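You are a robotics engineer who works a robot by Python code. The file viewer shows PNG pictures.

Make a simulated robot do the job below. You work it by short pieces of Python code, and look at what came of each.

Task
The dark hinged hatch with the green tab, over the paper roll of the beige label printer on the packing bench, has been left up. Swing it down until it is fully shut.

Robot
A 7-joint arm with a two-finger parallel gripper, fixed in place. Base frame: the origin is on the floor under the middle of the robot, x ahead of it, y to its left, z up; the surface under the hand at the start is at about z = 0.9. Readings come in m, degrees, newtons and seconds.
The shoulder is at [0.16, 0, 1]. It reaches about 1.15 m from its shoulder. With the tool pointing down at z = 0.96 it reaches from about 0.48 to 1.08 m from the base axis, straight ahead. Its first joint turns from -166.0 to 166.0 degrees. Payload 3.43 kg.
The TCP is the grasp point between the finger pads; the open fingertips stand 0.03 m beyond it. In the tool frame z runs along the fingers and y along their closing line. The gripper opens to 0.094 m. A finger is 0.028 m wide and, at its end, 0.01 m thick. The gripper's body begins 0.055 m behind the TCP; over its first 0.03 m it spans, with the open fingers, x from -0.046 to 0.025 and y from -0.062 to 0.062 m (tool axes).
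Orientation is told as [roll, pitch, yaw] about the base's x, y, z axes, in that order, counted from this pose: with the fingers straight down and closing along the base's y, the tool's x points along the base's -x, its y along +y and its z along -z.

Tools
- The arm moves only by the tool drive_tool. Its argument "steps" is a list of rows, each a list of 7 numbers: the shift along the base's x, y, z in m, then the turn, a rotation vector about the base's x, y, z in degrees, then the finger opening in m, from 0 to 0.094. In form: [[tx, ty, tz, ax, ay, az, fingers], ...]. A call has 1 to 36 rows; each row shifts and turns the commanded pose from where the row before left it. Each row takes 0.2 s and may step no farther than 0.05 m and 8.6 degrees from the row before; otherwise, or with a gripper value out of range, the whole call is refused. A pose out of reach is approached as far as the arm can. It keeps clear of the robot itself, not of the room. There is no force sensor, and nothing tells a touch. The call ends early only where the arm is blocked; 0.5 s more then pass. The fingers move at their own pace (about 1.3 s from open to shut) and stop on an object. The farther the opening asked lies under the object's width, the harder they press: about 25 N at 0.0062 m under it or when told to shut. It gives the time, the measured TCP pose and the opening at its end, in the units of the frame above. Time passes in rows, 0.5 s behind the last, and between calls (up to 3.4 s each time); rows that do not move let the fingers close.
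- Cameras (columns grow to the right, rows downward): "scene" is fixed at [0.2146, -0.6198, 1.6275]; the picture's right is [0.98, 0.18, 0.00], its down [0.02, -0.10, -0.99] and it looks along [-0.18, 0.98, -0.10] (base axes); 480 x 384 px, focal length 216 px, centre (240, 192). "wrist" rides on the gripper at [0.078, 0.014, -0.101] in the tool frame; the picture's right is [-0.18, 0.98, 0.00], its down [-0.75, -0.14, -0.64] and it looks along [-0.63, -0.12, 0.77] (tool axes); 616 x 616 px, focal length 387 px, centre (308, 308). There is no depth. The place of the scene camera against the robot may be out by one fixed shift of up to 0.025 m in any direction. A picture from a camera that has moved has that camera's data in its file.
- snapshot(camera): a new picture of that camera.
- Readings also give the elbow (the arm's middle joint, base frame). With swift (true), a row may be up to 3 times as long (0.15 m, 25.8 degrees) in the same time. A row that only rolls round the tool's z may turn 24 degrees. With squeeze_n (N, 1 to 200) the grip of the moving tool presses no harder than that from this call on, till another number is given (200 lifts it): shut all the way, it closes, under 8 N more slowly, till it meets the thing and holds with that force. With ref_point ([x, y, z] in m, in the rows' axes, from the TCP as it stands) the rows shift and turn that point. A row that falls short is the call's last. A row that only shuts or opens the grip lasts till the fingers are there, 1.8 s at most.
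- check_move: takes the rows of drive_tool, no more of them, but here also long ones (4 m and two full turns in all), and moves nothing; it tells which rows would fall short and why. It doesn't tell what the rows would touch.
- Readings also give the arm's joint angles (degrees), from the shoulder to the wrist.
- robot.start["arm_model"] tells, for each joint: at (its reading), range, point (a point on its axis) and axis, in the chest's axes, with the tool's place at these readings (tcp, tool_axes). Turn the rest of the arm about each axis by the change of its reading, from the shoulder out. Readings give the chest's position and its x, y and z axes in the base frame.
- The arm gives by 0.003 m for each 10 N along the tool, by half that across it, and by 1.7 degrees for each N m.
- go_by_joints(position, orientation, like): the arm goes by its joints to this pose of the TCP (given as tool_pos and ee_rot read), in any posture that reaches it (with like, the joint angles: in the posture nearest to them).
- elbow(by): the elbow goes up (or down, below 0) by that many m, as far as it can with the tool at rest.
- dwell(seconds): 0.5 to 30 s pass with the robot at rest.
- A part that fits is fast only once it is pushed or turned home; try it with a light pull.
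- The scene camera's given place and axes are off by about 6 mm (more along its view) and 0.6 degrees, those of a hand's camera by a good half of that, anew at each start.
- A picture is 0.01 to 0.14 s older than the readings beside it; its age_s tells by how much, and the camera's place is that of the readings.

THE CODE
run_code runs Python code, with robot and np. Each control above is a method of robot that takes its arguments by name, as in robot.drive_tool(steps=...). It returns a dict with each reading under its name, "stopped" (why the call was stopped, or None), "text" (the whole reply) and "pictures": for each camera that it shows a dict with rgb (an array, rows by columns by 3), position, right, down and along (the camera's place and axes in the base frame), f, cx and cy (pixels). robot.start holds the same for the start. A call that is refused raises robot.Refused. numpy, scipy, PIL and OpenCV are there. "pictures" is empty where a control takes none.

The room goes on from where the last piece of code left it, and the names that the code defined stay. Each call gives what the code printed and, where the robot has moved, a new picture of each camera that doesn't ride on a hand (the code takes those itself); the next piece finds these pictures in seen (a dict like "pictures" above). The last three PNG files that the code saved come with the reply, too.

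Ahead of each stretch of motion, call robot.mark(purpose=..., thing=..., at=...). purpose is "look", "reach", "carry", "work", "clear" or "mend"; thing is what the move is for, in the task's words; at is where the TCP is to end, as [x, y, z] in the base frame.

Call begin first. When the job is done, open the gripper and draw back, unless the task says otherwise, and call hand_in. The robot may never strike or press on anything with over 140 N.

Request:
begin()

```text
The code runs in /workdir/runs/start0.
time_s: 0.0
tool_pos: [0.5391, 0.3518, 1.3156]
ee_rot: [-0.1, -0.1, 0.0]
gripper_width: 0.094
joint angles: [-42.6, 3.6, 0.3, 88.4, 0.0, 88.0, 43.0]
elbow: [0.2138, 0.0498, 1.4952]
chest position: [0.1605, 0.0007, 0.9987]
chest axes: [[1.0, 0.0, -0.0005], [0.0, 1.0, 0.0], [0.0005, 0.0, 1.0]]
at 0 s; pictures: scene
```

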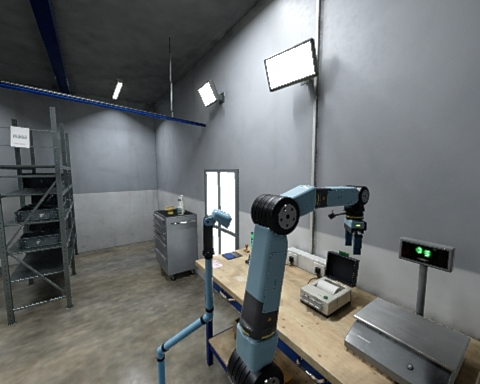

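```python
from PIL import Image
import json
print({k:v for k,v in robot.start.items() if k not in('pictures',)})
def save(p,name,crop=None,scale=1):
    im=Image.fromarray(p['rgb'])
    if crop: im=im.crop(crop)
    if scale!=1: im=im.resize((int(im.width*scale),int(im.height*scale)),Image.LANCZOS)
    im.save(name)
s=robot.snapshot(camera='scene'); w=robot.snapshot(camera='wrist')
S0=s['pictures']['scene']; W0=w['pictures']['wrist']
for p in (S0,W0): print({k:v for k,v in p.items() if k!='rgb'})
save(S0,'s0.png',(280,200,400,330),7)
save(W0,'w0.png',None,1.5)
```

```text
{'stopped': None, 'text': 'time_s: 0.0\ntool_pos: [0.5391, 0.3518, 1.3156]\nee_rot: [-0.1, -0.1, 0.0]\ngripper_width: 0.094\njoint angles: [-42.6, 3.6, 0.3, 88.4, 0.0, 88.0, 43.0]\nelbow: [0.2138, 0.0498, 1.4952]\nchest position: [0.1605, 0.0007, 0.9987]\nchest axes: [[1.0, 0.0, -0.0005], [0.0, 1.0, 0.0], [0.0005, 0.0, 1.0]]', 'time_s': 0.0, 'tool_pos': [0.5391, 0.3518, 1.3156], 'ee_rot': [-0.1, -0.1, 0.0], 'gripper_width': 0.094, 'joint angles': [-42.6, 3.6, 0.3, 88.4, 0.0, 88.0, 43.0], 'elbow': [0.2138, 0.0498, 1.4952], 'chest position': [0.1605, 0.0007, 0.9987], 'chest axes': [[1.0, 0.0, -0.0005], [0.0, 1.0, 0.0], [0.0005, 0.0, 1.0]], 'arm_model': {'at': [-42.61, 3.56, 0.34, 88.44, -0.03, 88.0, 42.95], 'range': [[-164.0, 164.0], [-84.0, 118.0], [-147.0, 147.0], [2.0, 147.0], [-164.0, 164.0], [-115.0, 115.0], [-172.0, 172.0]], 'point': [[-0.0004, 0.0, -0.1585], [-0.0005, 0.0, 0.0015], [0.0063, 0.0062, 0.1507], [0.0534, 0.05, 0.4961], [0.1579, 0.1473, 0.5341], [0.3777, 0.3519, 0.5237], [0.3777, 0.3519, 0.4537]], 'axis': [[0.0005, 0.0, -1.0], [-0.677, 0.736, -0.0003], [0.0452, 0.042, 0.9981], [-0.6813, 0.732, 0.0001], [0.7315, 0.6809, -0.0345], [-0.6814, 0.7319, -0.0003], [0.0006, 0.0001, -1.0]], 'slides':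 [False, False, False, False, False, False, False], 'tcp': [0.3778, 0.3519, 0.3187], 'tool_axes': [[-1.0, 0.0, -0.0006], [0.0, 1.0, 0.0001], [0.0006, 0.0001, -1.0]]}}
{'position': array([ 0.2146, -0.6198,  1.6275]), 'right': array([0.9844, 0.176 , 0.    ]), 'down': array([ 0.0179, -0.0999, -0.9948]), 'along': array([-0.1751,  0.9793, -0.1015]), 'f': 215.9, 'cx': 240.0, 'cy': 192.0, 'age_s': 0.04}
{'position': array([0.4614, 0.3679, 1.4147]), 'right': array([1.840e-01, 9.829e-01, 5.000e-04]), 'down': array([ 0.7536, -0.1413,  0.6419]), 'along': array([ 0.6311, -0.1177, -0.7667]), 'f': 386.8, 'cx': 308.0, 'cy': 308.0, 'age_s': 0.04}
at 0 s; pictures: s0.png, w0.png
```

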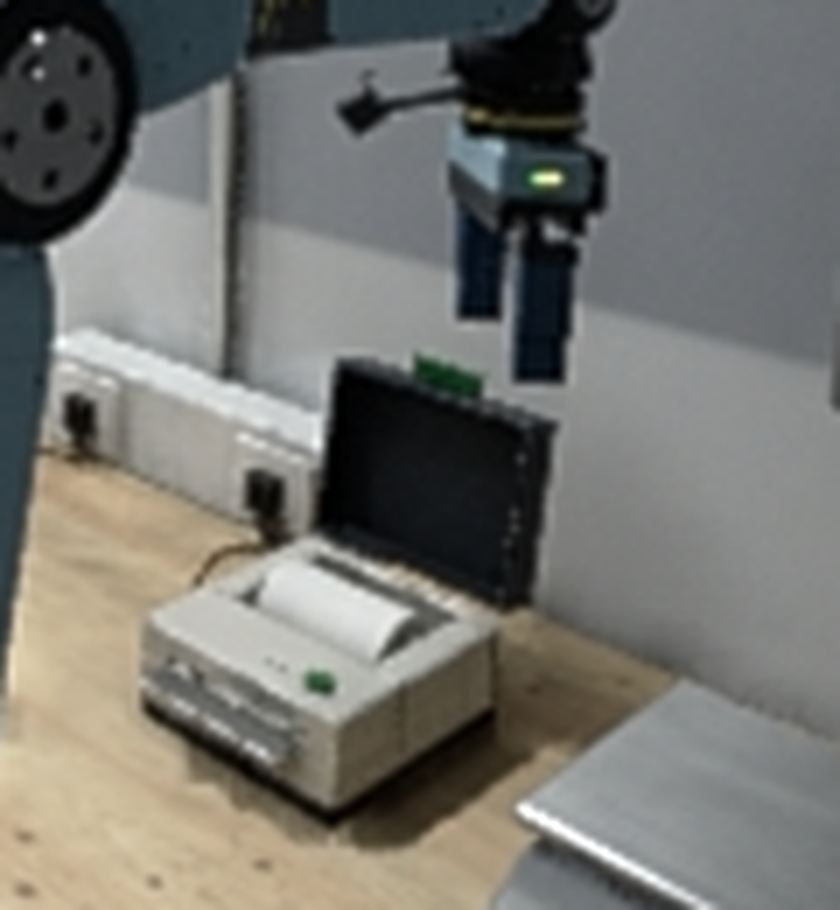

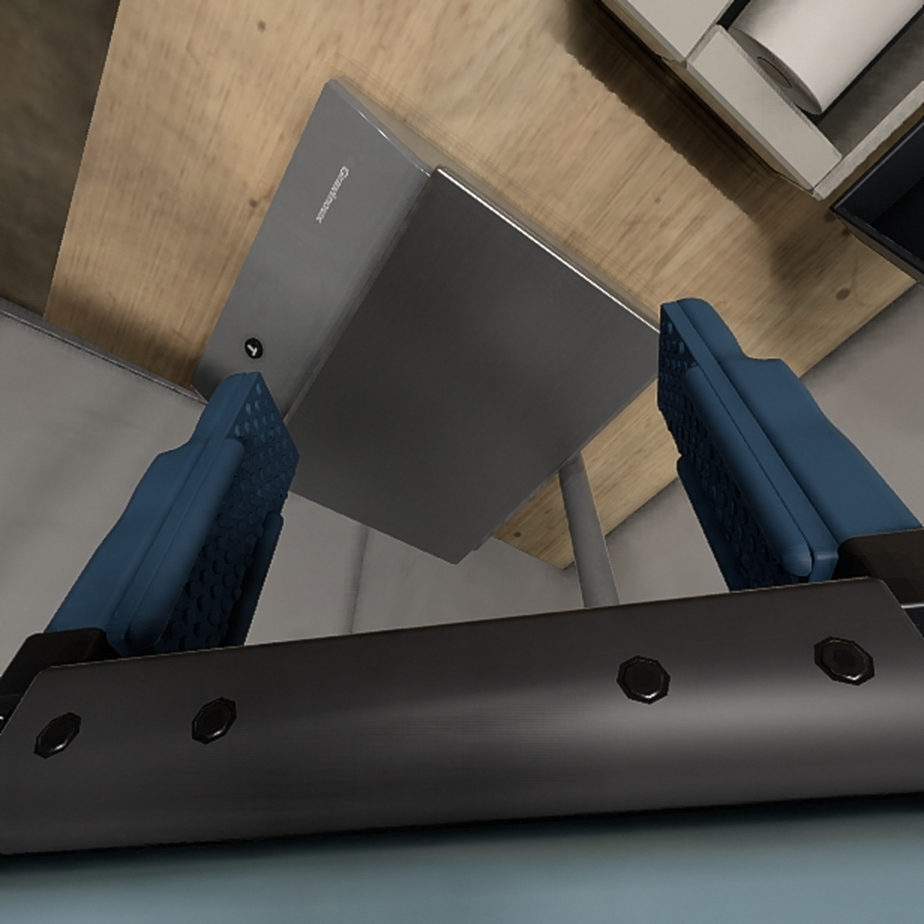

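```python
def ray(p,u,v):
    d=p['along']+p['right']*(u-p['cx'])/p['f']+p['down']*(v-p['cy'])/p['f']
    return np.array(p['position']),d/np.linalg.norm(d)
def onz(p,u,v,z):
    o,d=ray(p,u,v); return o+d*(z-o[2])/d[2]
def proj(p,X):
    r=np.array(X)-p['position']; z=r@p['along']
    return np.array([p['cx']+p['f']*(r@p['right'])/z,p['cy']+p['f']*(r@p['down'])/z])
def tri(*rs):
    A=np.zeros((3,3));b=np.zeros(3)
    for o,d in rs:
        M=np.eye(3)-np.outer(d,d);A+=M;b+=M@o
    X=np.linalg.solve(A,b)
    return X,[round(float(np.linalg.norm(np.cross(X-o,d))),4) for o,d in rs]
np.set_printoptions(precision=4,suppress=True)
c=lambda x,y:(280+x/7,200+y/7)
for n,q in dict(FR=(332,820),FL=(145,712),RR=(495,722)).items(): print(n,onz(S0,*c(*q),0.9))
print('top RR',tri(ray(S0,*c(497,628)),ray(W0,818/1.5,197/1.5)))
print('seam',tri(ray(S0,*c(405,683)),ray(W0,686/1.5,65/1.5)))
print('scale corner',tri(ray(S0,*c(520,808)),ray(W0,440/1.5,169/1.5)))
print('lid corner',tri(ray(S0,*c(505,610)),ray(W0,832/1.5,208/1.5)))
print(proj(S0,[0.5391, 0.3518, 1.3156-0.03]), c(510,350))
save(W0,'w0.png',(370,0,616,246),4)
save(S0,'s0.png',(290,240,370,325),12)
save(S0,'s1.png',(180,160,480,384),3.5)
```

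```text
FR [0.4655 0.4452 0.9   ]
FL [0.3474 0.5523 0.9   ]
RR [0.6164 0.5873 0.9   ]
top RR (array([0.6226, 0.5973, 0.973 ]), [0.0052, 0.0052])
seam (array([0.5269, 0.4986, 0.9765]), [0.0024, 0.0024])
scale corner (array([0.5524, 0.3363, 0.9966]), [0.0023, 0.0023])
lid corner (array([0.6282, 0.6016, 0.9861]), [0.0042, 0.0042])
[353.9329 249.8139] (352.8571428571429, 250.0)
at 0 s; pictures: w0.png, s0.png, s1.png
```

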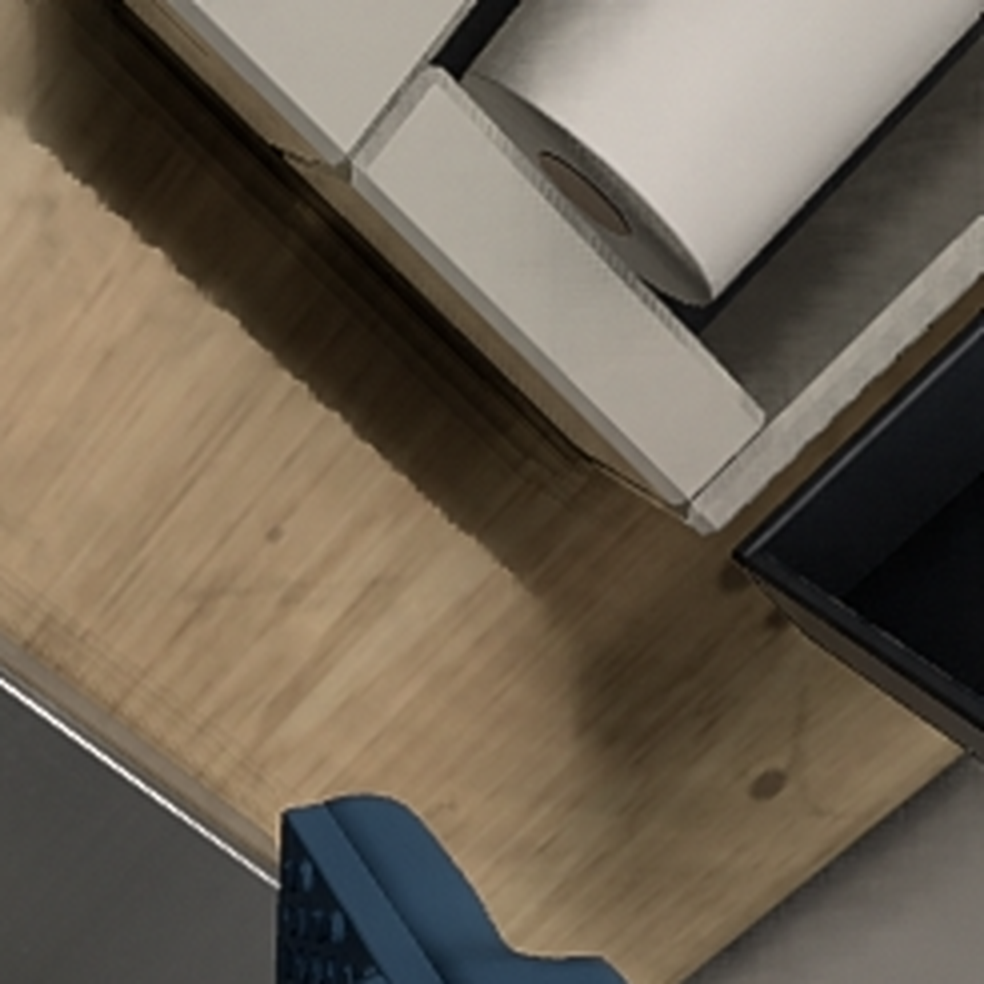

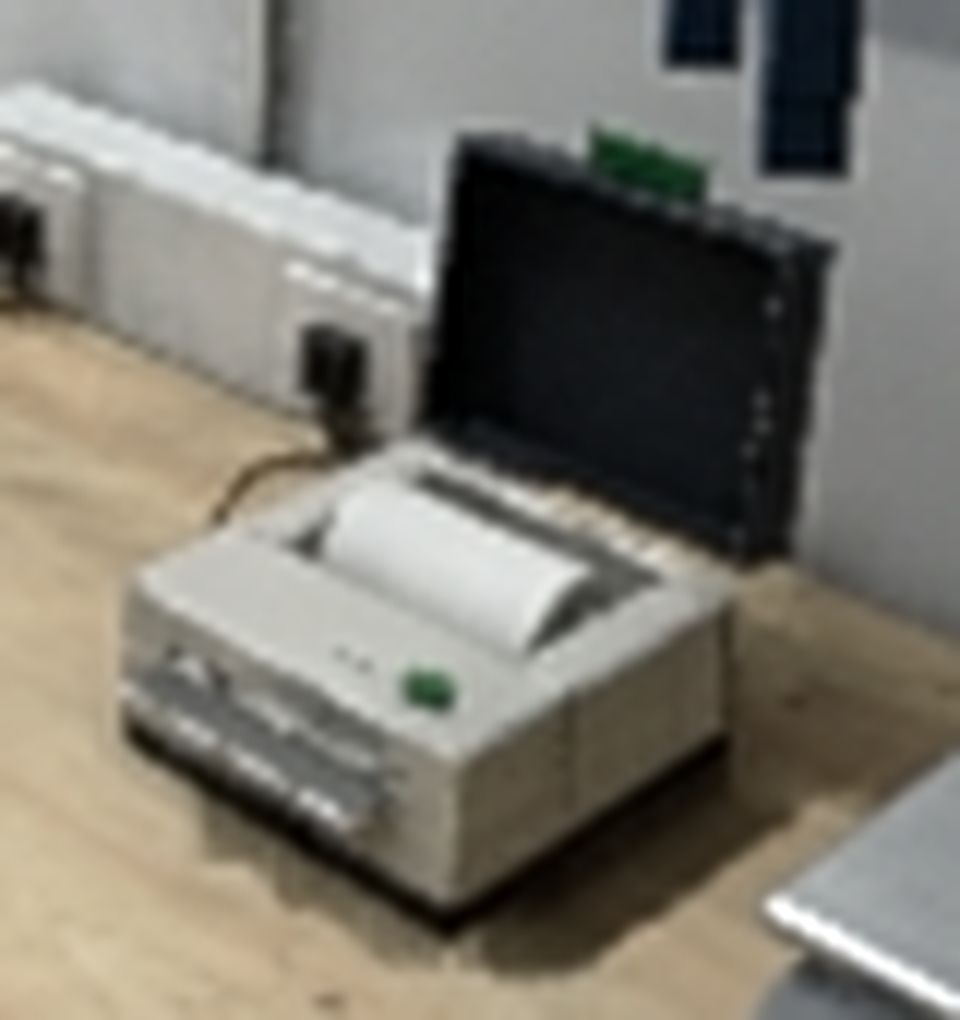

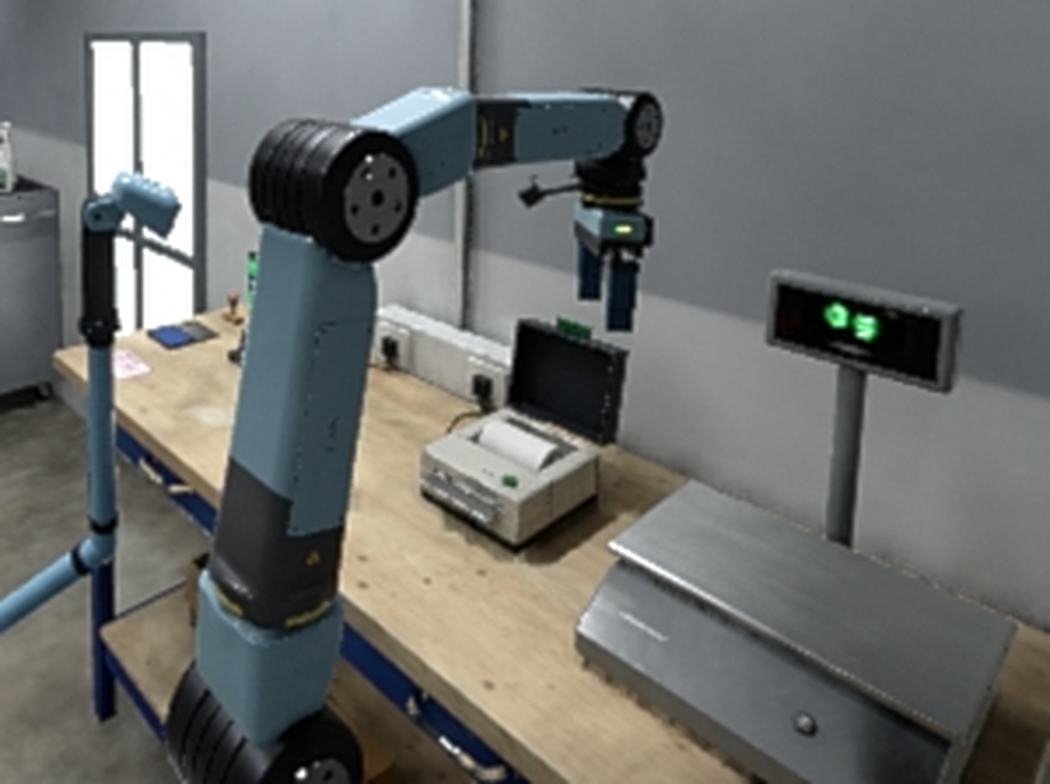

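```python
c2=lambda x,y:(290+x/12,240+y/12)
w2=lambda x,y:(370+x/4,y/4)
print('table back edge',onz(W0,*w2(690,984),0.9),onz(W0,*w2(965,752),0.9),onz(W0,680/1.5,478/1.5,0.9),onz(W0,575/1.5,563/1.5,0.9))
print('table front',onz(W0,120/1.5,0,0.9),onz(W0,45/1.5,315/1.5,0.9))
c3=lambda x,y:(180+x/3.5,160+y/3.5)
print('scene table back',onz(S0,*c3(620,447),0.9),onz(S0,*c3(690,480),0.9),onz(S0,*c3(1050,622),0.9))
for z in (0.975,0.98):
    print(z,[onz(W0,*w2(*q),z) for q in [(352,175),(705,532),(984,268),(160,0)]])
    print(z,[onz(S0,*c2(*q),z) for q in [(455,768),(125,585),(415,440),(735,600)]])
a=np.array([np.cos(np.radians(45)),np.sin(np.radians(45)),0]); b=np.array([-a[1],a[0],0])
P=np.array([0.6226,0.5973,0.975])
def onplane(p,uv,P,n):
    o,d=ray(p,*uv); return o+d*((P-o)@n)/(d@n)
for n,q,off in [('lid top R outer',(835,245),0),('lid top R rim',(790,255),0),('lid bot R rim',(745,568),0),('lid bot R outer',(790,555),0),('lid top L rim',(455,145),0.16),('lid bot L',(420,425),0.16),('tab R',(712,162),0.055),('tab L',(592,127),0.105)]:
    X=onplane(S0,c2(*q),P+b*off,b); print(n,X,(X-P)@a,(X-P)[2])
```

```text
table back edge [0.8296 0.6644 0.9   ] [0.7501 0.7393 0.9   ] [0.957  0.5382 0.9   ] [1.0887 0.4065 0.9   ]
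table front [0.4302 0.1325 0.9   ] [ 0.6319 -0.0685  0.9   ]
scene table back [0.7067 0.7621 0.9   ] [0.7844 0.6744 0.9   ] [1.0912 0.4227 0.9   ]
0.975 [array([0.5299, 0.4993, 0.975 ]), array([0.6293, 0.5974, 0.975 ]), array([0.5776, 0.6518, 0.975 ]), array([0.4888, 0.4553, 0.975 ])]
0.975 [array([0.4629, 0.4359, 0.975 ]), array([0.3438, 0.5531, 0.975 ]), array([0.5034, 0.7195, 0.975 ]), array([0.6161, 0.5891, 0.975 ])]
0.98 [array([0.5291, 0.4978, 0.98  ]), array([0.6274, 0.5948, 0.98  ]), array([0.5762, 0.6486, 0.98  ]), array([0.4885, 0.4543, 0.98  ])]
0.98 [array([0.461 , 0.4278, 0.98  ]), array([0.3428, 0.5441, 0.98  ]), array([0.5012, 0.7092, 0.98  ]), array([0.613 , 0.5798, 0.98  ])]
lid top R outer [0.6689 0.6436 1.1237] 0.06548565062793173 0.14871869254280357
lid top R rim [0.6397 0.6144 1.1292] 0.0241697673864038 0.15419229198205875
lid bot R rim [0.6221 0.5968 0.9866] -0.0006951903183614943 0.011619238890704042
lid bot R outer [0.6509 0.6256 0.9798] 0.03996634946014578 0.00477407454169565
lid top L rim [0.5161 0.7171 1.1332] 0.009357879007979852 0.1581601865393999
lid bot L [0.5019 0.7029 0.9912] -0.010712359050295328 0.01623228011995448
tab R [0.6241 0.6766 1.1477] 0.05712419108809856 0.1727336943093073
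tab L [0.5753 0.6985 1.1536] 0.0380640659633959 0.17857256429876223
at 0 s; pictures: none, as the robot has not moved
```

```python
from scipy.spatial.transform import Rotation as Rot
def ease(n):
    t=np.linspace(0,1,n+1); return np.diff(0.5-0.5*np.cos(np.pi*t))
cur=np.array([0.5391,0.3518,1.3156])
tgt=np.array([0.545,0.633,1.27])
rows=[[*((tgt-cur)*e),0,0,45*e,0.094] for e in ease(10)]
print(robot.check_move(steps=rows)['text'])
robot.mark(purpose='reach',thing='dark hinged hatch of the label printer',at=tgt.tolist())
r=robot.drive_tool(steps=rows); print(r['text'])
W1=robot.snapshot(camera='wrist')['pictures']['wrist']
print({k:v for k,v in W1.items() if k!='rgb'})
save(W1,'w1.png',None,1.6)
```

```text
every row is in reach
time_s: 3.2
tool_pos: [0.5445, 0.6325, 1.2713]
ee_rot: [0.0, 0.1, 45.1]
gripper_width: 0.094
joint angles: [-52.9, 32.8, 12.0, 52.5, -6.5, 95.3, 17.2]
elbow: [0.3392, 0.2507, 1.3912]
joints allow a turn about the tool's z of: [170.0, -200.0]
chest position: [0.1605, 0.0007, 0.9986]
chest axes: [[1.0, 0.0, -0.0005], [0.0, 1.0, -0.0001], [0.0005, 0.0001, 1.0]]
{'position': array([0.4791, 0.589 , 1.3711]), 'right': array([-0.568 ,  0.823 , -0.0008]), 'down': array([0.6309, 0.4359, 0.6418]), 'along': array([ 0.5286,  0.364 , -0.7669]), 'f': 386.8, 'cx': 308.0, 'cy': 308.0, 'age_s': 0.045}
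at 3 s; pictures: scene, w1.png
```

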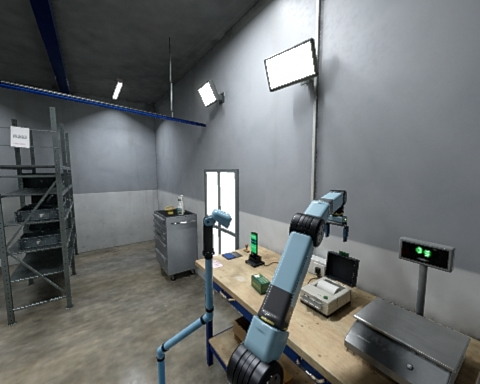

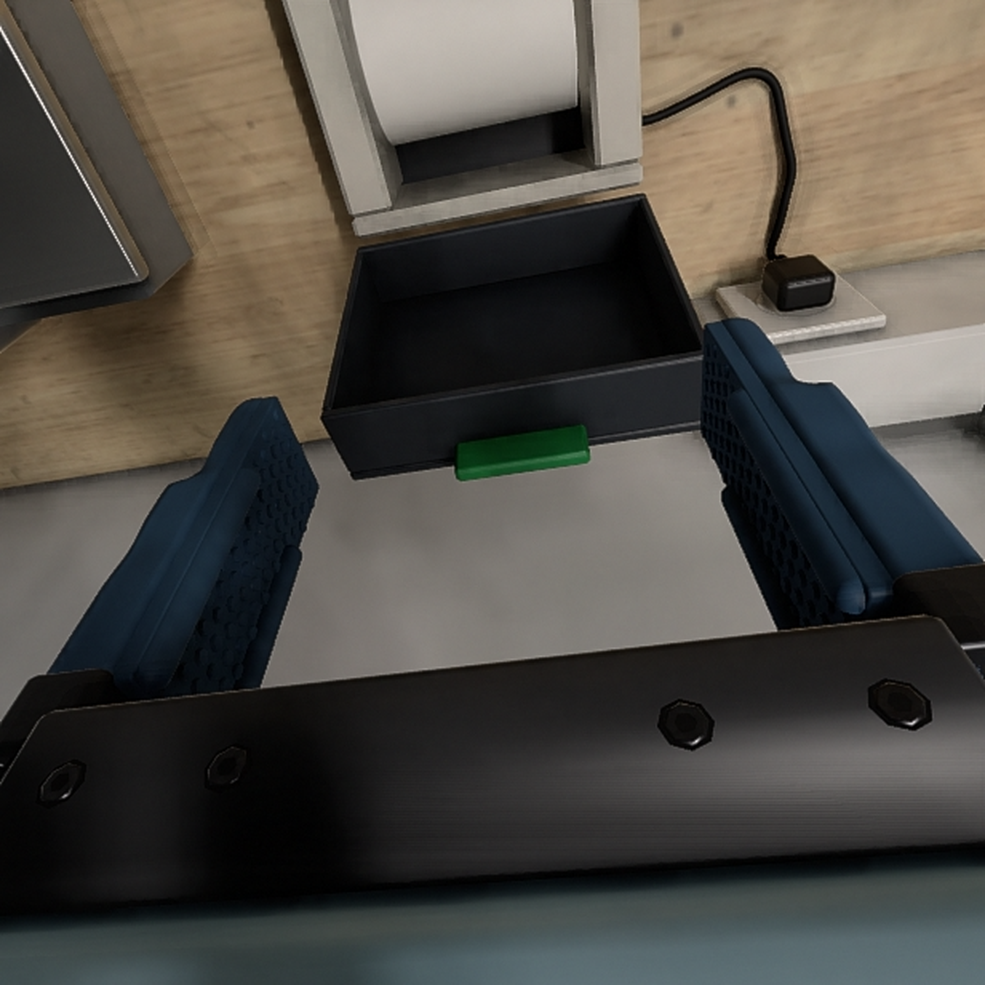

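```python
S1=seen['scene']
save(W1,'w1a.png',(180,90,330,320),5)
save(W1,'w1b.png',(330,70,480,310),5)
save(S1,'s1.png',(290,215,370,325),10)
```

```text
at 3 s; pictures: w1a.png, w1b.png, s1.png
```

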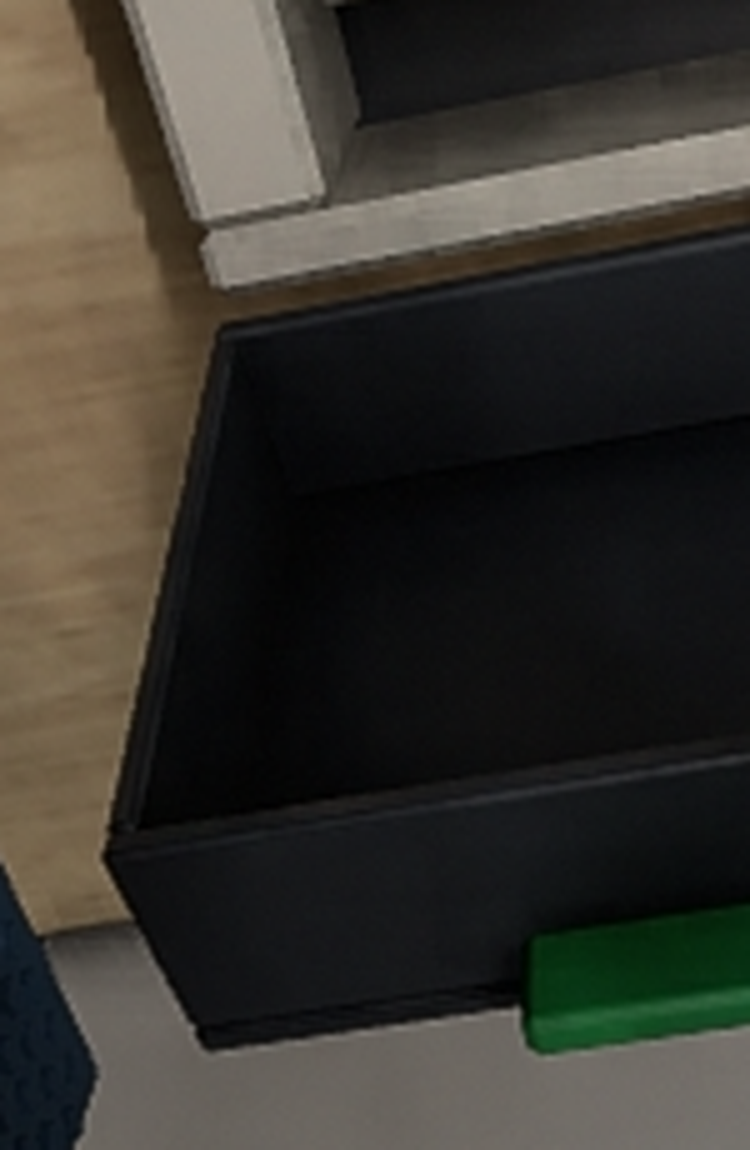

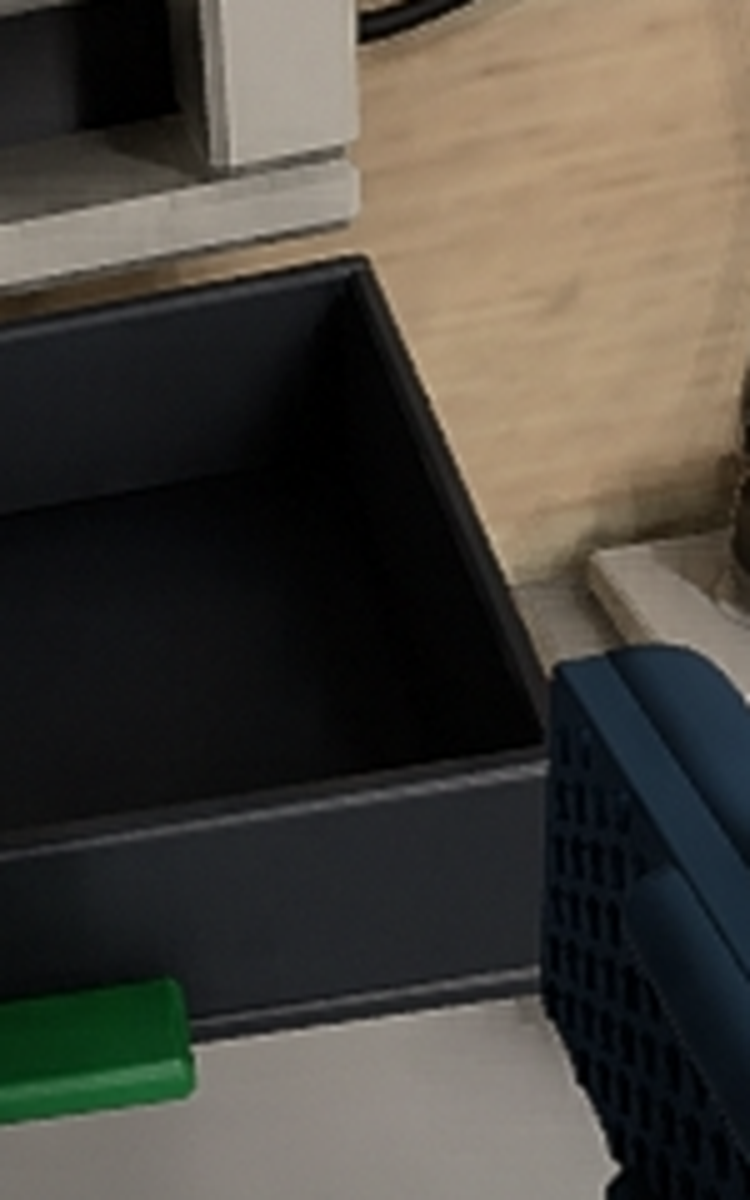

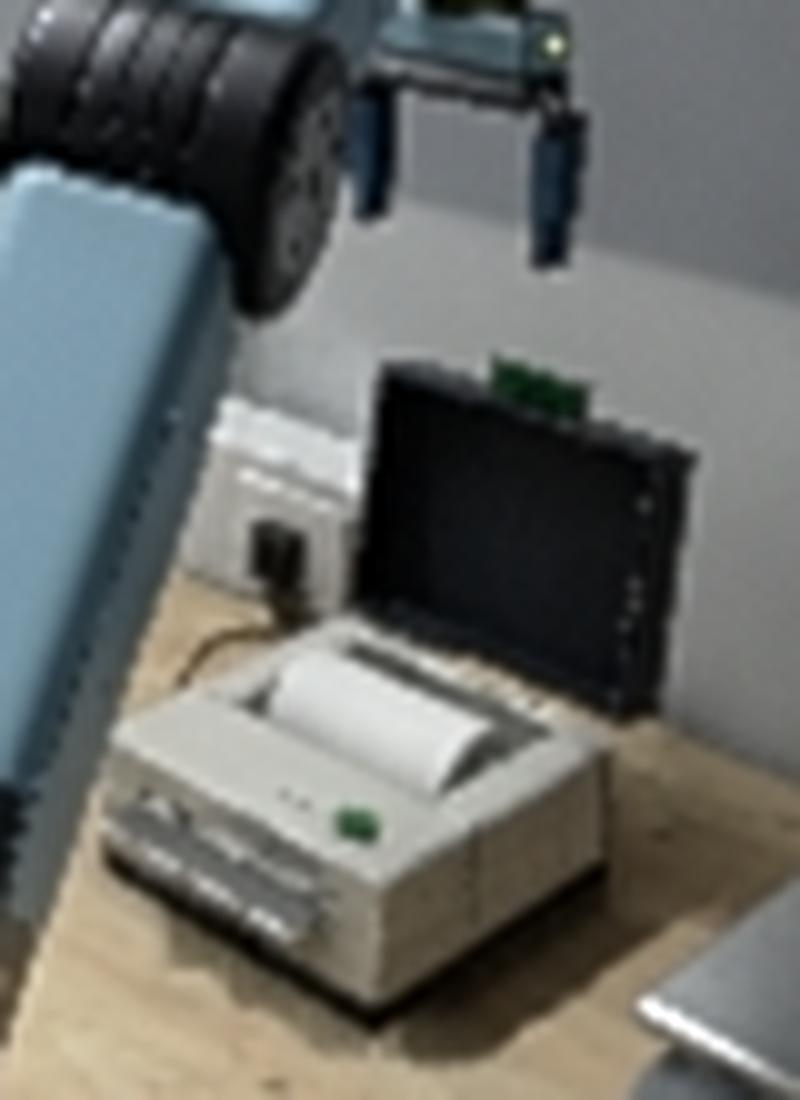

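```python
wa=lambda x,y:(180+x/5,90+y/5); wb=lambda x,y:(330+x/5,70+y/5)
print('rear corner',tri(ray(W0,*w2(705,535)),ray(W1,*wa(215,290))))
print('inner corner',tri(ray(W0,*w2(765,420)),ray(W1,*wa(325,200))))
print('lid bot rim',tri(ray(W0,*w2(733,553)),ray(W1,*wa(220,325))))
print('scale',tri(ray(W0,*w2(733,553)),ray(W1,*wa(220,325))))
from scipy.optimize import least_squares
# model: origin O = rear right top corner of the body; a backwards, b to the left
def model(x):
    O=x[:3]; yaw=x[3]; Wd=x[4]; th=x[5]; L=x[6]; T=x[7]; ra,rz=x[8:10]; D=x[10]; H=x[11]
    a=np.array([np.cos(yaw),np.sin(yaw),0]); b=np.array([-a[1],a[0],0]); z=np.array([0,0,1.])
    u=-a*np.cos(th)+z*np.sin(th); n=a*np.sin(th)+z*np.cos(th)
    R0=O+a*ra+z*rz
    tl,tn,tw=x[12:15]
    return dict(RR=O,RL=O+b*Wd,FR=O-a*D,FL=O-a*D+b*Wd,FRb=O-a*D-z*H,FLb=O-a*D+b*Wd-z*H,RRb=O-z*H,
      bR=R0,bL=R0+b*Wd,tR=R0+u*L,tL=R0+u*L+b*Wd,oR=R0+u*L+n*T,oL=R0+u*L+n*T+b*Wd,obR=R0+n*T,
      tabR=R0+u*(L+tl)+n*tn+b*(Wd-tw)/2,tabL=R0+u*(L+tl)+n*tn+b*(Wd+tw)/2)
obs=[(W0,'RR',w2(703,537)),(W0,'bR',w2(733,553)),
 (W1,'RR',wa(213,292)),(W1,'RL',wb(360,222)),(W1,'bR',wa(220,325)),(W1,'bL',wb(368,254)),(W1,'tR',wa(103,855)),(W1,'oR',wa(205,1052)),(W1,'tabR',wa(530,1054)),(W1,'tabL',wb(196,1096)),
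 (S0,'RR',c2(737,598)),(S0,'FR',c2(455,768)),(S0,'FL',c2(125,585)),(S0,'RL',c2(415,438)),(S0,'FRb',c2(450,938)),(S0,'FLb',c2(122,738)),(S0,'RRb',c2(730,762)),
 (S0,'bR',c2(742,570)),(S0,'bL',c2(418,425)),(S0,'tL',c2(455,142)),(S0,'oR',c2(835,245)),(S0,'obR',c2(792,556)),(S0,'tabR',c2(714,160)),(S0,'tabL',c2(594,125)),(S0,'tR',c2(785,258))]
def res(x):
    m=model(x); out=[]
    for p,k,uv in obs:
        if p is S0:
            q=dict(p); q['position']=p['position']+x[15:18]; out+=list((proj(q,m[k])-uv)/0.6)
        else: out+=list((proj(p,m[k])-uv)/1.5)
    out+=list(x[15:18]/0.015); out.append((x[2]-x[11]-0.9)/0.005)
    return out
x0=np.array([0.625,0.597,0.975,0.785,0.16,1.75,0.14,0.04,0.005,0.01,0.21,0.075,0.02,0.035,0.05,0,0,0])
f=least_squares(res,x0); X=f.x
print(X,np.degrees(X[[3,5]])); print(np.round(f.fun,1))
for k,v in model(X).items(): print(k,v)
print(np.sqrt(np.diag(np.linalg.inv(f.jac.T@f.jac))))
```

```text
rear corner (array([0.6244, 0.59  , 0.9894]), [0.0002, 0.0002])
inner corner (array([0.5986, 0.5996, 0.9886]), [0.0003, 0.0003])
lid bot rim (array([0.6269, 0.5937, 0.9975]), [0.0005, 0.0005])
scale (array([0.6269, 0.5937, 0.9975]), [0.0005, 0.0005])
[ 0.6254  0.5913  0.9855  0.7848  0.1693  1.7421  0.1466  0.043   0.0031
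  0.0108  0.2199  0.0794  0.0234  0.0288  0.0587  0.005  -0.0057  0.0122] [44.9635 99.8176]
[-0.1 -0.6 -0.6 -0.   1.2  0.1 -0.3 -0.1 -0.3  0.4  0.2  0.2 -0.2 -0.2
  0.2 -0.1 -0.2  0.2 -0.1 -0.   0.3 -0.4  0.2 -0.6  0.2 -0.8 -0.6  1.
 -0.2  0.9 -0.1  0.4  0.  -0.5  0.3  0.1 -0.4 -0.2  0.1 -0.3  0.   0.4
 -0.1  0.2 -0.5  0.3  0.1  0.   0.6 -0.5  0.3 -0.4  0.8  1.2]
RR [0.6254 0.5913 0.9855]
RL [0.5058 0.7111 0.9855]
FR [0.4698 0.4359 0.9855]
FL [0.3502 0.5557 0.9855]
FRb [0.4698 0.4359 0.9062]
FLb [0.3502 0.5557 0.9062]
RRb [0.6254 0.5913 0.9062]
bR [0.6276 0.5935 0.9963]
bL [0.508  0.7133 0.9963]
tR [0.6453 0.6112 1.1407]
tL [0.5257 0.731  1.1407]
oR [0.6753 0.6411 1.1334]
oL [0.5556 0.7609 1.1334]
obR [0.6576 0.6235 0.989 ]
tabR [0.6291 0.6732 1.1589]
tabL [0.5876 0.7147 1.1589]
[0.0011 0.0008 0.0024 0.0051 0.0011 0.0134 0.0023 0.0019 0.0015 0.0026
 0.0038 0.0025 0.0028 0.0033 0.0016 0.0031 0.0095 0.0045]
at 3 s; pictures: none, as the robot has not moved
```

```python
yaw=X[3]; a=np.array([np.cos(yaw),np.sin(yaw),0]); b=np.array([-a[1],a[0],0]); ez=np.array([0,0,1.])
M=np.array([X[0],X[1],0])+b*X[4]/2
def P3(aa,z): return M+a*aa+ez*z
cmd=tgt.copy()
def bez(ps,t):
    ps=[np.array(p) for p in ps]
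    while len(ps)>1: ps=[(1-t)*p+t*q for p,q in zip(ps,ps[1:])]
    return ps[0]
def resample(pts,n,w=None):
    pts=np.array(pts); s=np.r_[0,np.cumsum(np.linalg.norm(np.diff(pts,axis=0),axis=1))]
    ss=np.r_[0,np.cumsum(ease(n) if w is None else w)]*s[-1]
    return np.array([np.interp(ss,s,pts[:,i]) for i in range(3)]).T
end=P3(0.100,1.136)
path=resample([bez([cmd,P3(0.09,1.27),P3(0.104,1.262),end],t) for t in np.linspace(0,1,100)],11)
print([(round((p-M)@a,3),round(p[2],3)) for p in path])
rows=[[*d,0,0,0,0.0] for d in np.diff(path,axis=0)]
print(robot.check_move(steps=rows)['text'])
robot.mark(purpose='reach',thing='dark hinged hatch of the label printer',at=end.tolist())
r=robot.drive_tool(steps=rows); print(r['text'],r['stopped'],end); cmd=end
W2=robot.snapshot(camera='wrist')['pictures']['wrist']
S2=robot.snapshot(camera='scene')['pictures']['scene']
save(W2,'w2.png',None,1.4); save(S2,'s2.png',(290,205,380,325),8)
```

```text
[(np.float64(-0.027), np.float64(1.27)), (np.float64(-0.023), np.float64(1.27)), (np.float64(-0.009), np.float64(1.27)), (np.float64(0.013), np.float64(1.269)), (np.float64(0.04), np.float64(1.267)), (np.float64(0.07), np.float64(1.259)), (np.float64(0.092), np.float64(1.234)), (np.float64(0.099), np.float64(1.204)), (np.float64(0.101), np.float64(1.176)), (np.float64(0.1), np.float64(1.154)), (np.float64(0.1), np.float64(1.141)), (np.float64(0.1), np.float64(1.136))]
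would fall short: row 5, 6 (row 5: joint 6 at its end (1 is at the shoulder); short by 0.018 m and 0.0 degrees; another posture of the arm reaches the last pose)
time_s: 4.8
tool_pos: [0.6016, 0.6897, 1.2642]
ee_rot: [0.1, 0.0, 45.1]
gripper_width: 0.0
joint angles: [-56.4, 55.5, 10.4, 10.0, -9.3, 114.6, 13.3]
elbow: [0.3929, 0.3679, 1.247]
out of reach, approached as far as the arm can: row 5 (row 5: joint 6 at its end (1 is at the shoulder); short by 0.019 m and 0.0 degrees)
joints allow a turn about the tool's z of: [160.0, -190.0]
chest position: [0.1606, 0.0007, 0.9986]
chest axes: [[1.0, 0.0, -0.0006], [0.0, 1.0, -0.0001], [0.0006, 0.0001, 1.0]] None [0.6364 0.7219 1.136 ]
at 5 s; pictures: scene, w2.png, s2.png
```

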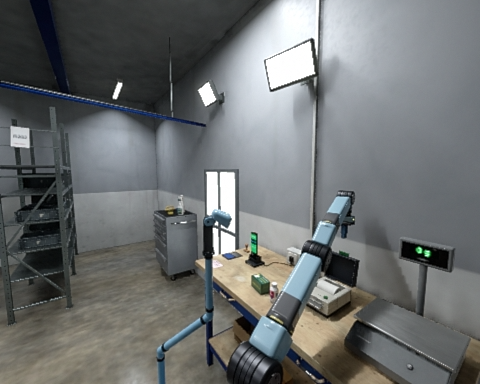

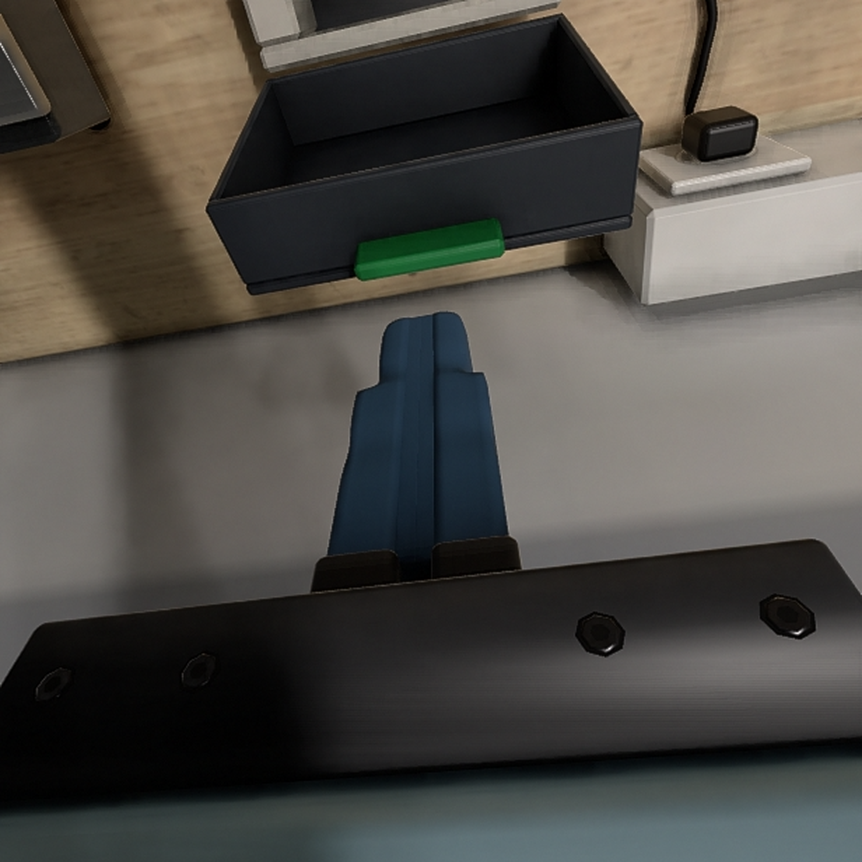

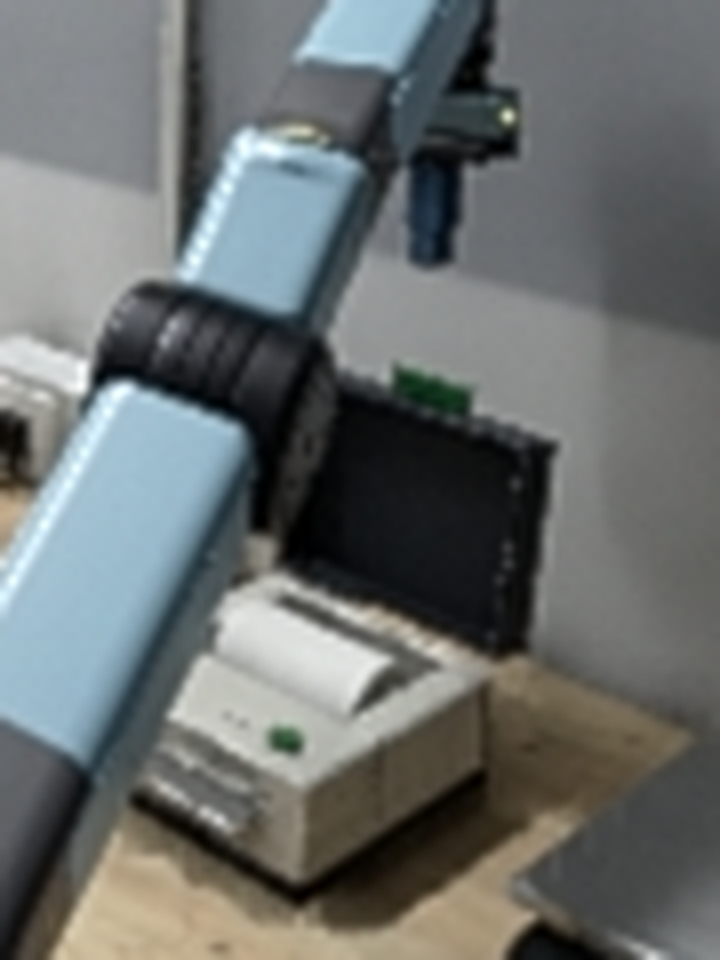

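```python
k=lambda x,y:(x/1.4,y/1.4)
m=model(X)
for n in ('RR','RL','bR','bL','tR','tL','oR','oL','tabR','tabL'): print(n,proj(W2,m[n])*1.4)
save(W2,'w2a.png',(135,0,300,220),5); save(W2,'w2b.png',(320,0,485,220),5)
cur=np.array(r['tool_pos'])
def mkrows(path,tilts,g=0.0):
    # tilt>0: fingertips lean toward the wall
    return [[*d,*(-b*dt),g] for d,dt in zip(np.diff(path,axis=0),np.diff(tilts))]
for tl in (0,4,6):
    path=resample([bez([cur,P3(0.085,1.225),P3(0.102,1.21),end],t) for t in np.linspace(0,1,100)],8)
    s=np.r_[0,np.cumsum(ease(8))]
    tilts=tl*np.sin(np.pi*s)
    print(tl,[(round(float((p-M)@a),3),round(float(p[2]),3)) for p in path])
    print(robot.check_move(steps=mkrows(path,tilts))['text'])
```

```text
RR [267.6073  74.7447]
RL [559.9465   8.2343]
bR [265.2974  83.5921]
bL [563.8184  16.2294]
tR [203.9073 209.5649]
tL [641.4899 121.9206]
oR [250.3055 298.1995]
oL [629.9211 230.4874]
tabR [355.5181 280.7296]
tabL [502.8121 254.4985]
0 [(0.053, 1.264), (0.056, 1.26), (0.066, 1.248), (0.08, 1.23), (0.092, 1.206), (0.098, 1.18), (0.1, 1.157), (0.1, 1.141), (0.1, 1.136)]
would fall short: row 2 (row 2: the arm is stretched; short by 0.008 m and 0.0 degrees; another posture of the arm reaches the last pose)
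4 [(0.053, 1.264), (0.056, 1.26), (0.066, 1.248), (0.08, 1.23), (0.092, 1.206), (0.098, 1.18), (0.1, 1.157), (0.1, 1.141), (0.1, 1.136)]
every row is in reach
6 [(0.053, 1.264), (0.056, 1.26), (0.066, 1.248), (0.08, 1.23), (0.092, 1.206), (0.098, 1.18), (0.1, 1.157), (0.1, 1.141), (0.1, 1.136)]
every row is in reach
at 5 s; pictures: scene, w2a.png, w2b.png
```

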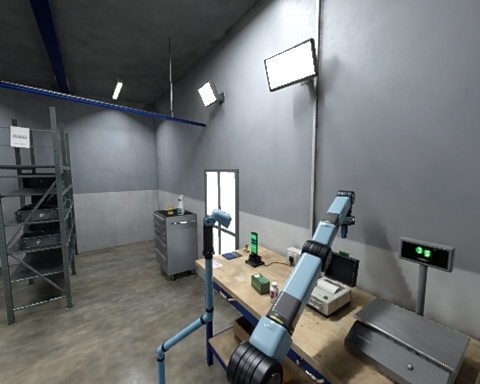

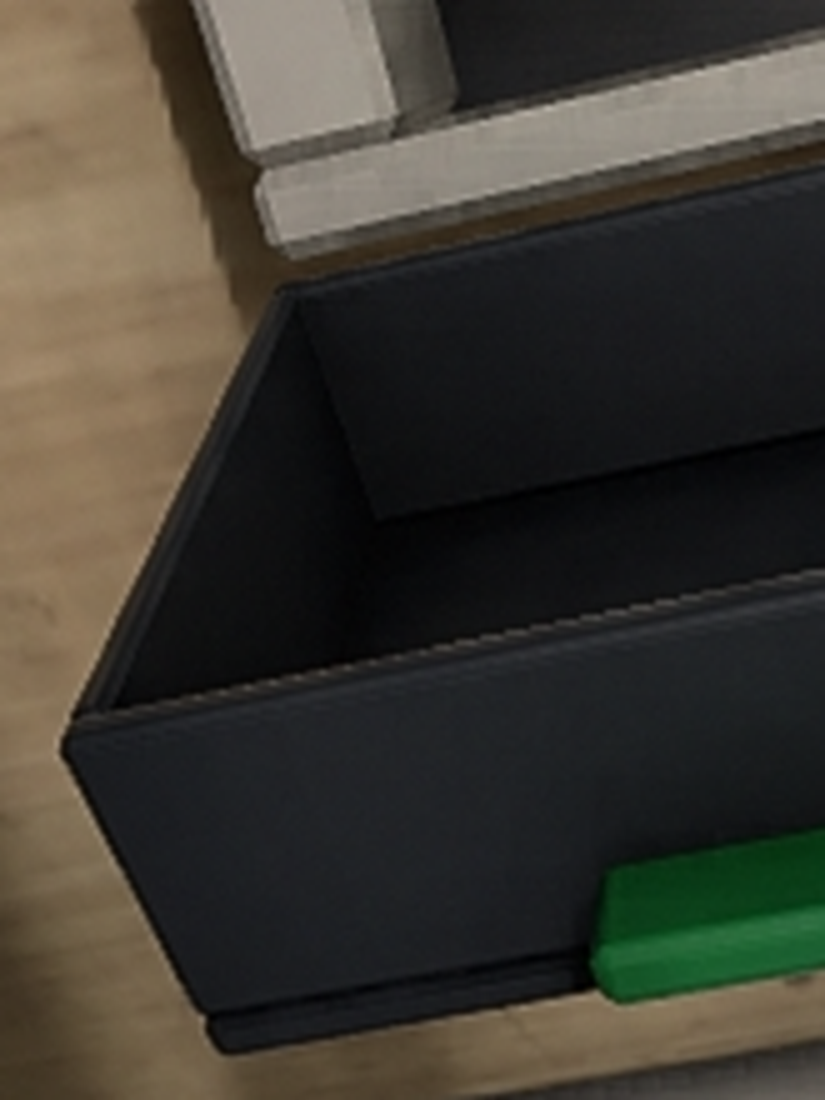

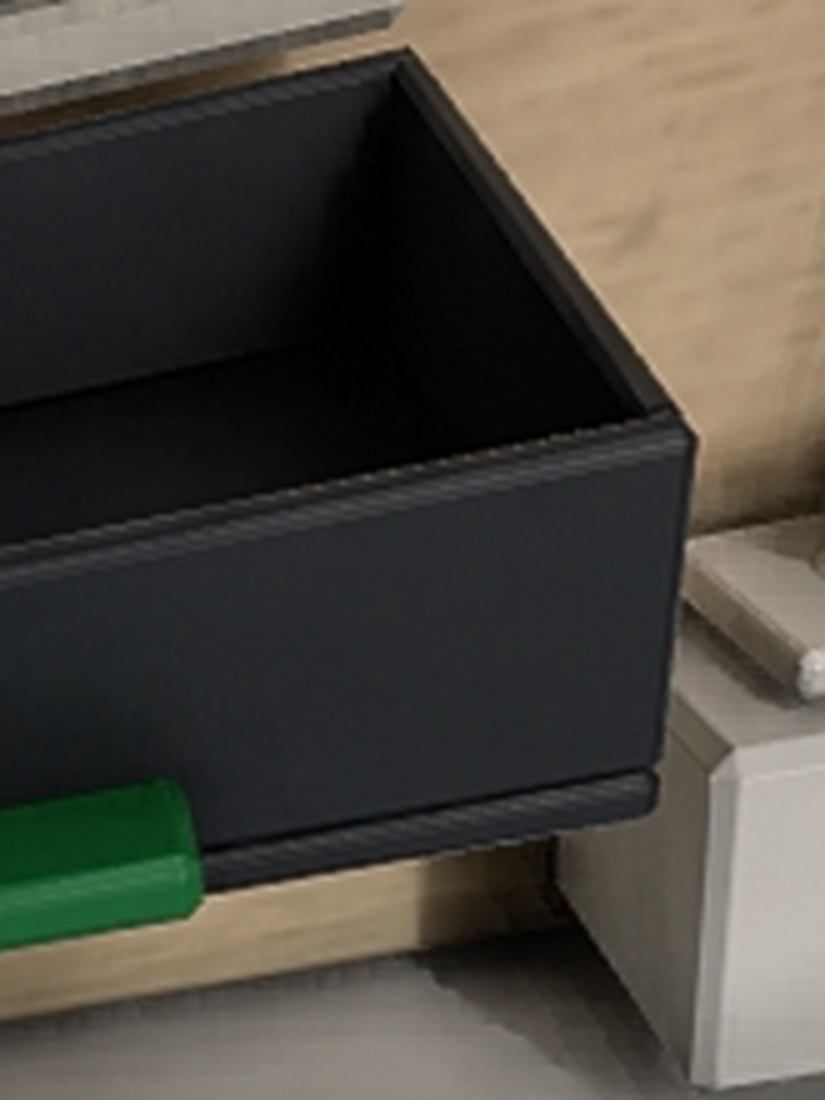

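```python
va=lambda x,y:(135+x/5,y/5); vb=lambda x,y:(320+x/5,y/5)
obs+=[(W2,'RR',va(280,252)),(W2,'bR',va(280,287)),(W2,'bL',vb(410,46)),(W2,'tR',va(58,745)),(W2,'tL',vb(698,432)),(W2,'oR',va(218,1057)),(W2,'oL',vb(660,814)),(W2,'tabR',va(605,1005)),(W2,'tabL',vb(204,916))]
f=least_squares(res,X); X2=f.x; print(X2,np.degrees(X2[[3,5]]),np.abs(f.fun).max())
for n,v in model(X2).items(): print(n,round((v-M)@a,4),round((v-M)@b,4),round(v[2],4))
path=resample([bez([cur,P3(0.085,1.225),P3(0.102,1.21),end],t) for t in np.linspace(0,1,100)],8)
s=np.r_[0,np.cumsum(ease(8))]
tilts=6*np.sin(np.pi*s)
rows=mkrows(path,tilts)
t=robot.check_move(steps=rows)['text']; print(t)
if t.startswith('every row'):
    robot.mark(purpose='reach',thing='dark hinged hatch of the label printer',at=end.tolist())
    r=robot.drive_tool(steps=rows); print(r['text'],r['stopped'],end)
    W3=robot.snapshot(camera='wrist')['pictures']['wrist']
    S3=robot.snapshot(camera='scene')['pictures']['scene']
    save(W3,'w3.png',None,1.4); save(S3,'s3.png',(280,205,380,335),8)
```

```text
[ 0.6242  0.5911  0.9868  0.7852  0.1689  1.7436  0.1473  0.0421  0.0034
  0.0099  0.2195  0.0797  0.0219  0.0304  0.0588  0.0047 -0.0039  0.0119] [44.99  99.901] 1.412926184558816
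RR -0.0011 -0.084 0.9868
RL -0.0011 0.0849 0.9868
FR -0.2205 -0.0841 0.9868
FL -0.2206 0.0848 0.9868
FRb -0.2205 -0.0841 0.9071
FLb -0.2206 0.0848 0.9071
RRb -0.0011 -0.084 0.9071
bR 0.0023 -0.084 0.9967
bL 0.0022 0.0849 0.9967
tR 0.0276 -0.084 1.1418
tL 0.0276 0.0849 1.1418
oR 0.0691 -0.084 1.1345
oL 0.069 0.0849 1.1345
obR 0.0438 -0.084 0.9895
tabR 0.0614 -0.0289 1.1581
tabL 0.0613 0.0298 1.1581
every row is in reach
time_s: 6.8
tool_pos: [0.635, 0.7216, 1.1363]
ee_rot: [-0.1, 0.0, 45.1]
gripper_width: 0.0
joint angles: [-56.5, 53.7, 0.4, 31.0, -0.4, 95.3, 11.6]
elbow: [0.3951, 0.3568, 1.2608]
joints allow a turn about the tool's z of: [170.0, -190.0]
chest position: [0.1605, 0.0007, 0.9986]
chest axes: [[1.0, 0.0, -0.0005], [0.0, 1.0, -0.0001], [0.0005, 0.0001, 1.0]] None [0.6364 0.7219 1.136 ]
at 7 s; pictures: scene, w3.png, s3.png
```

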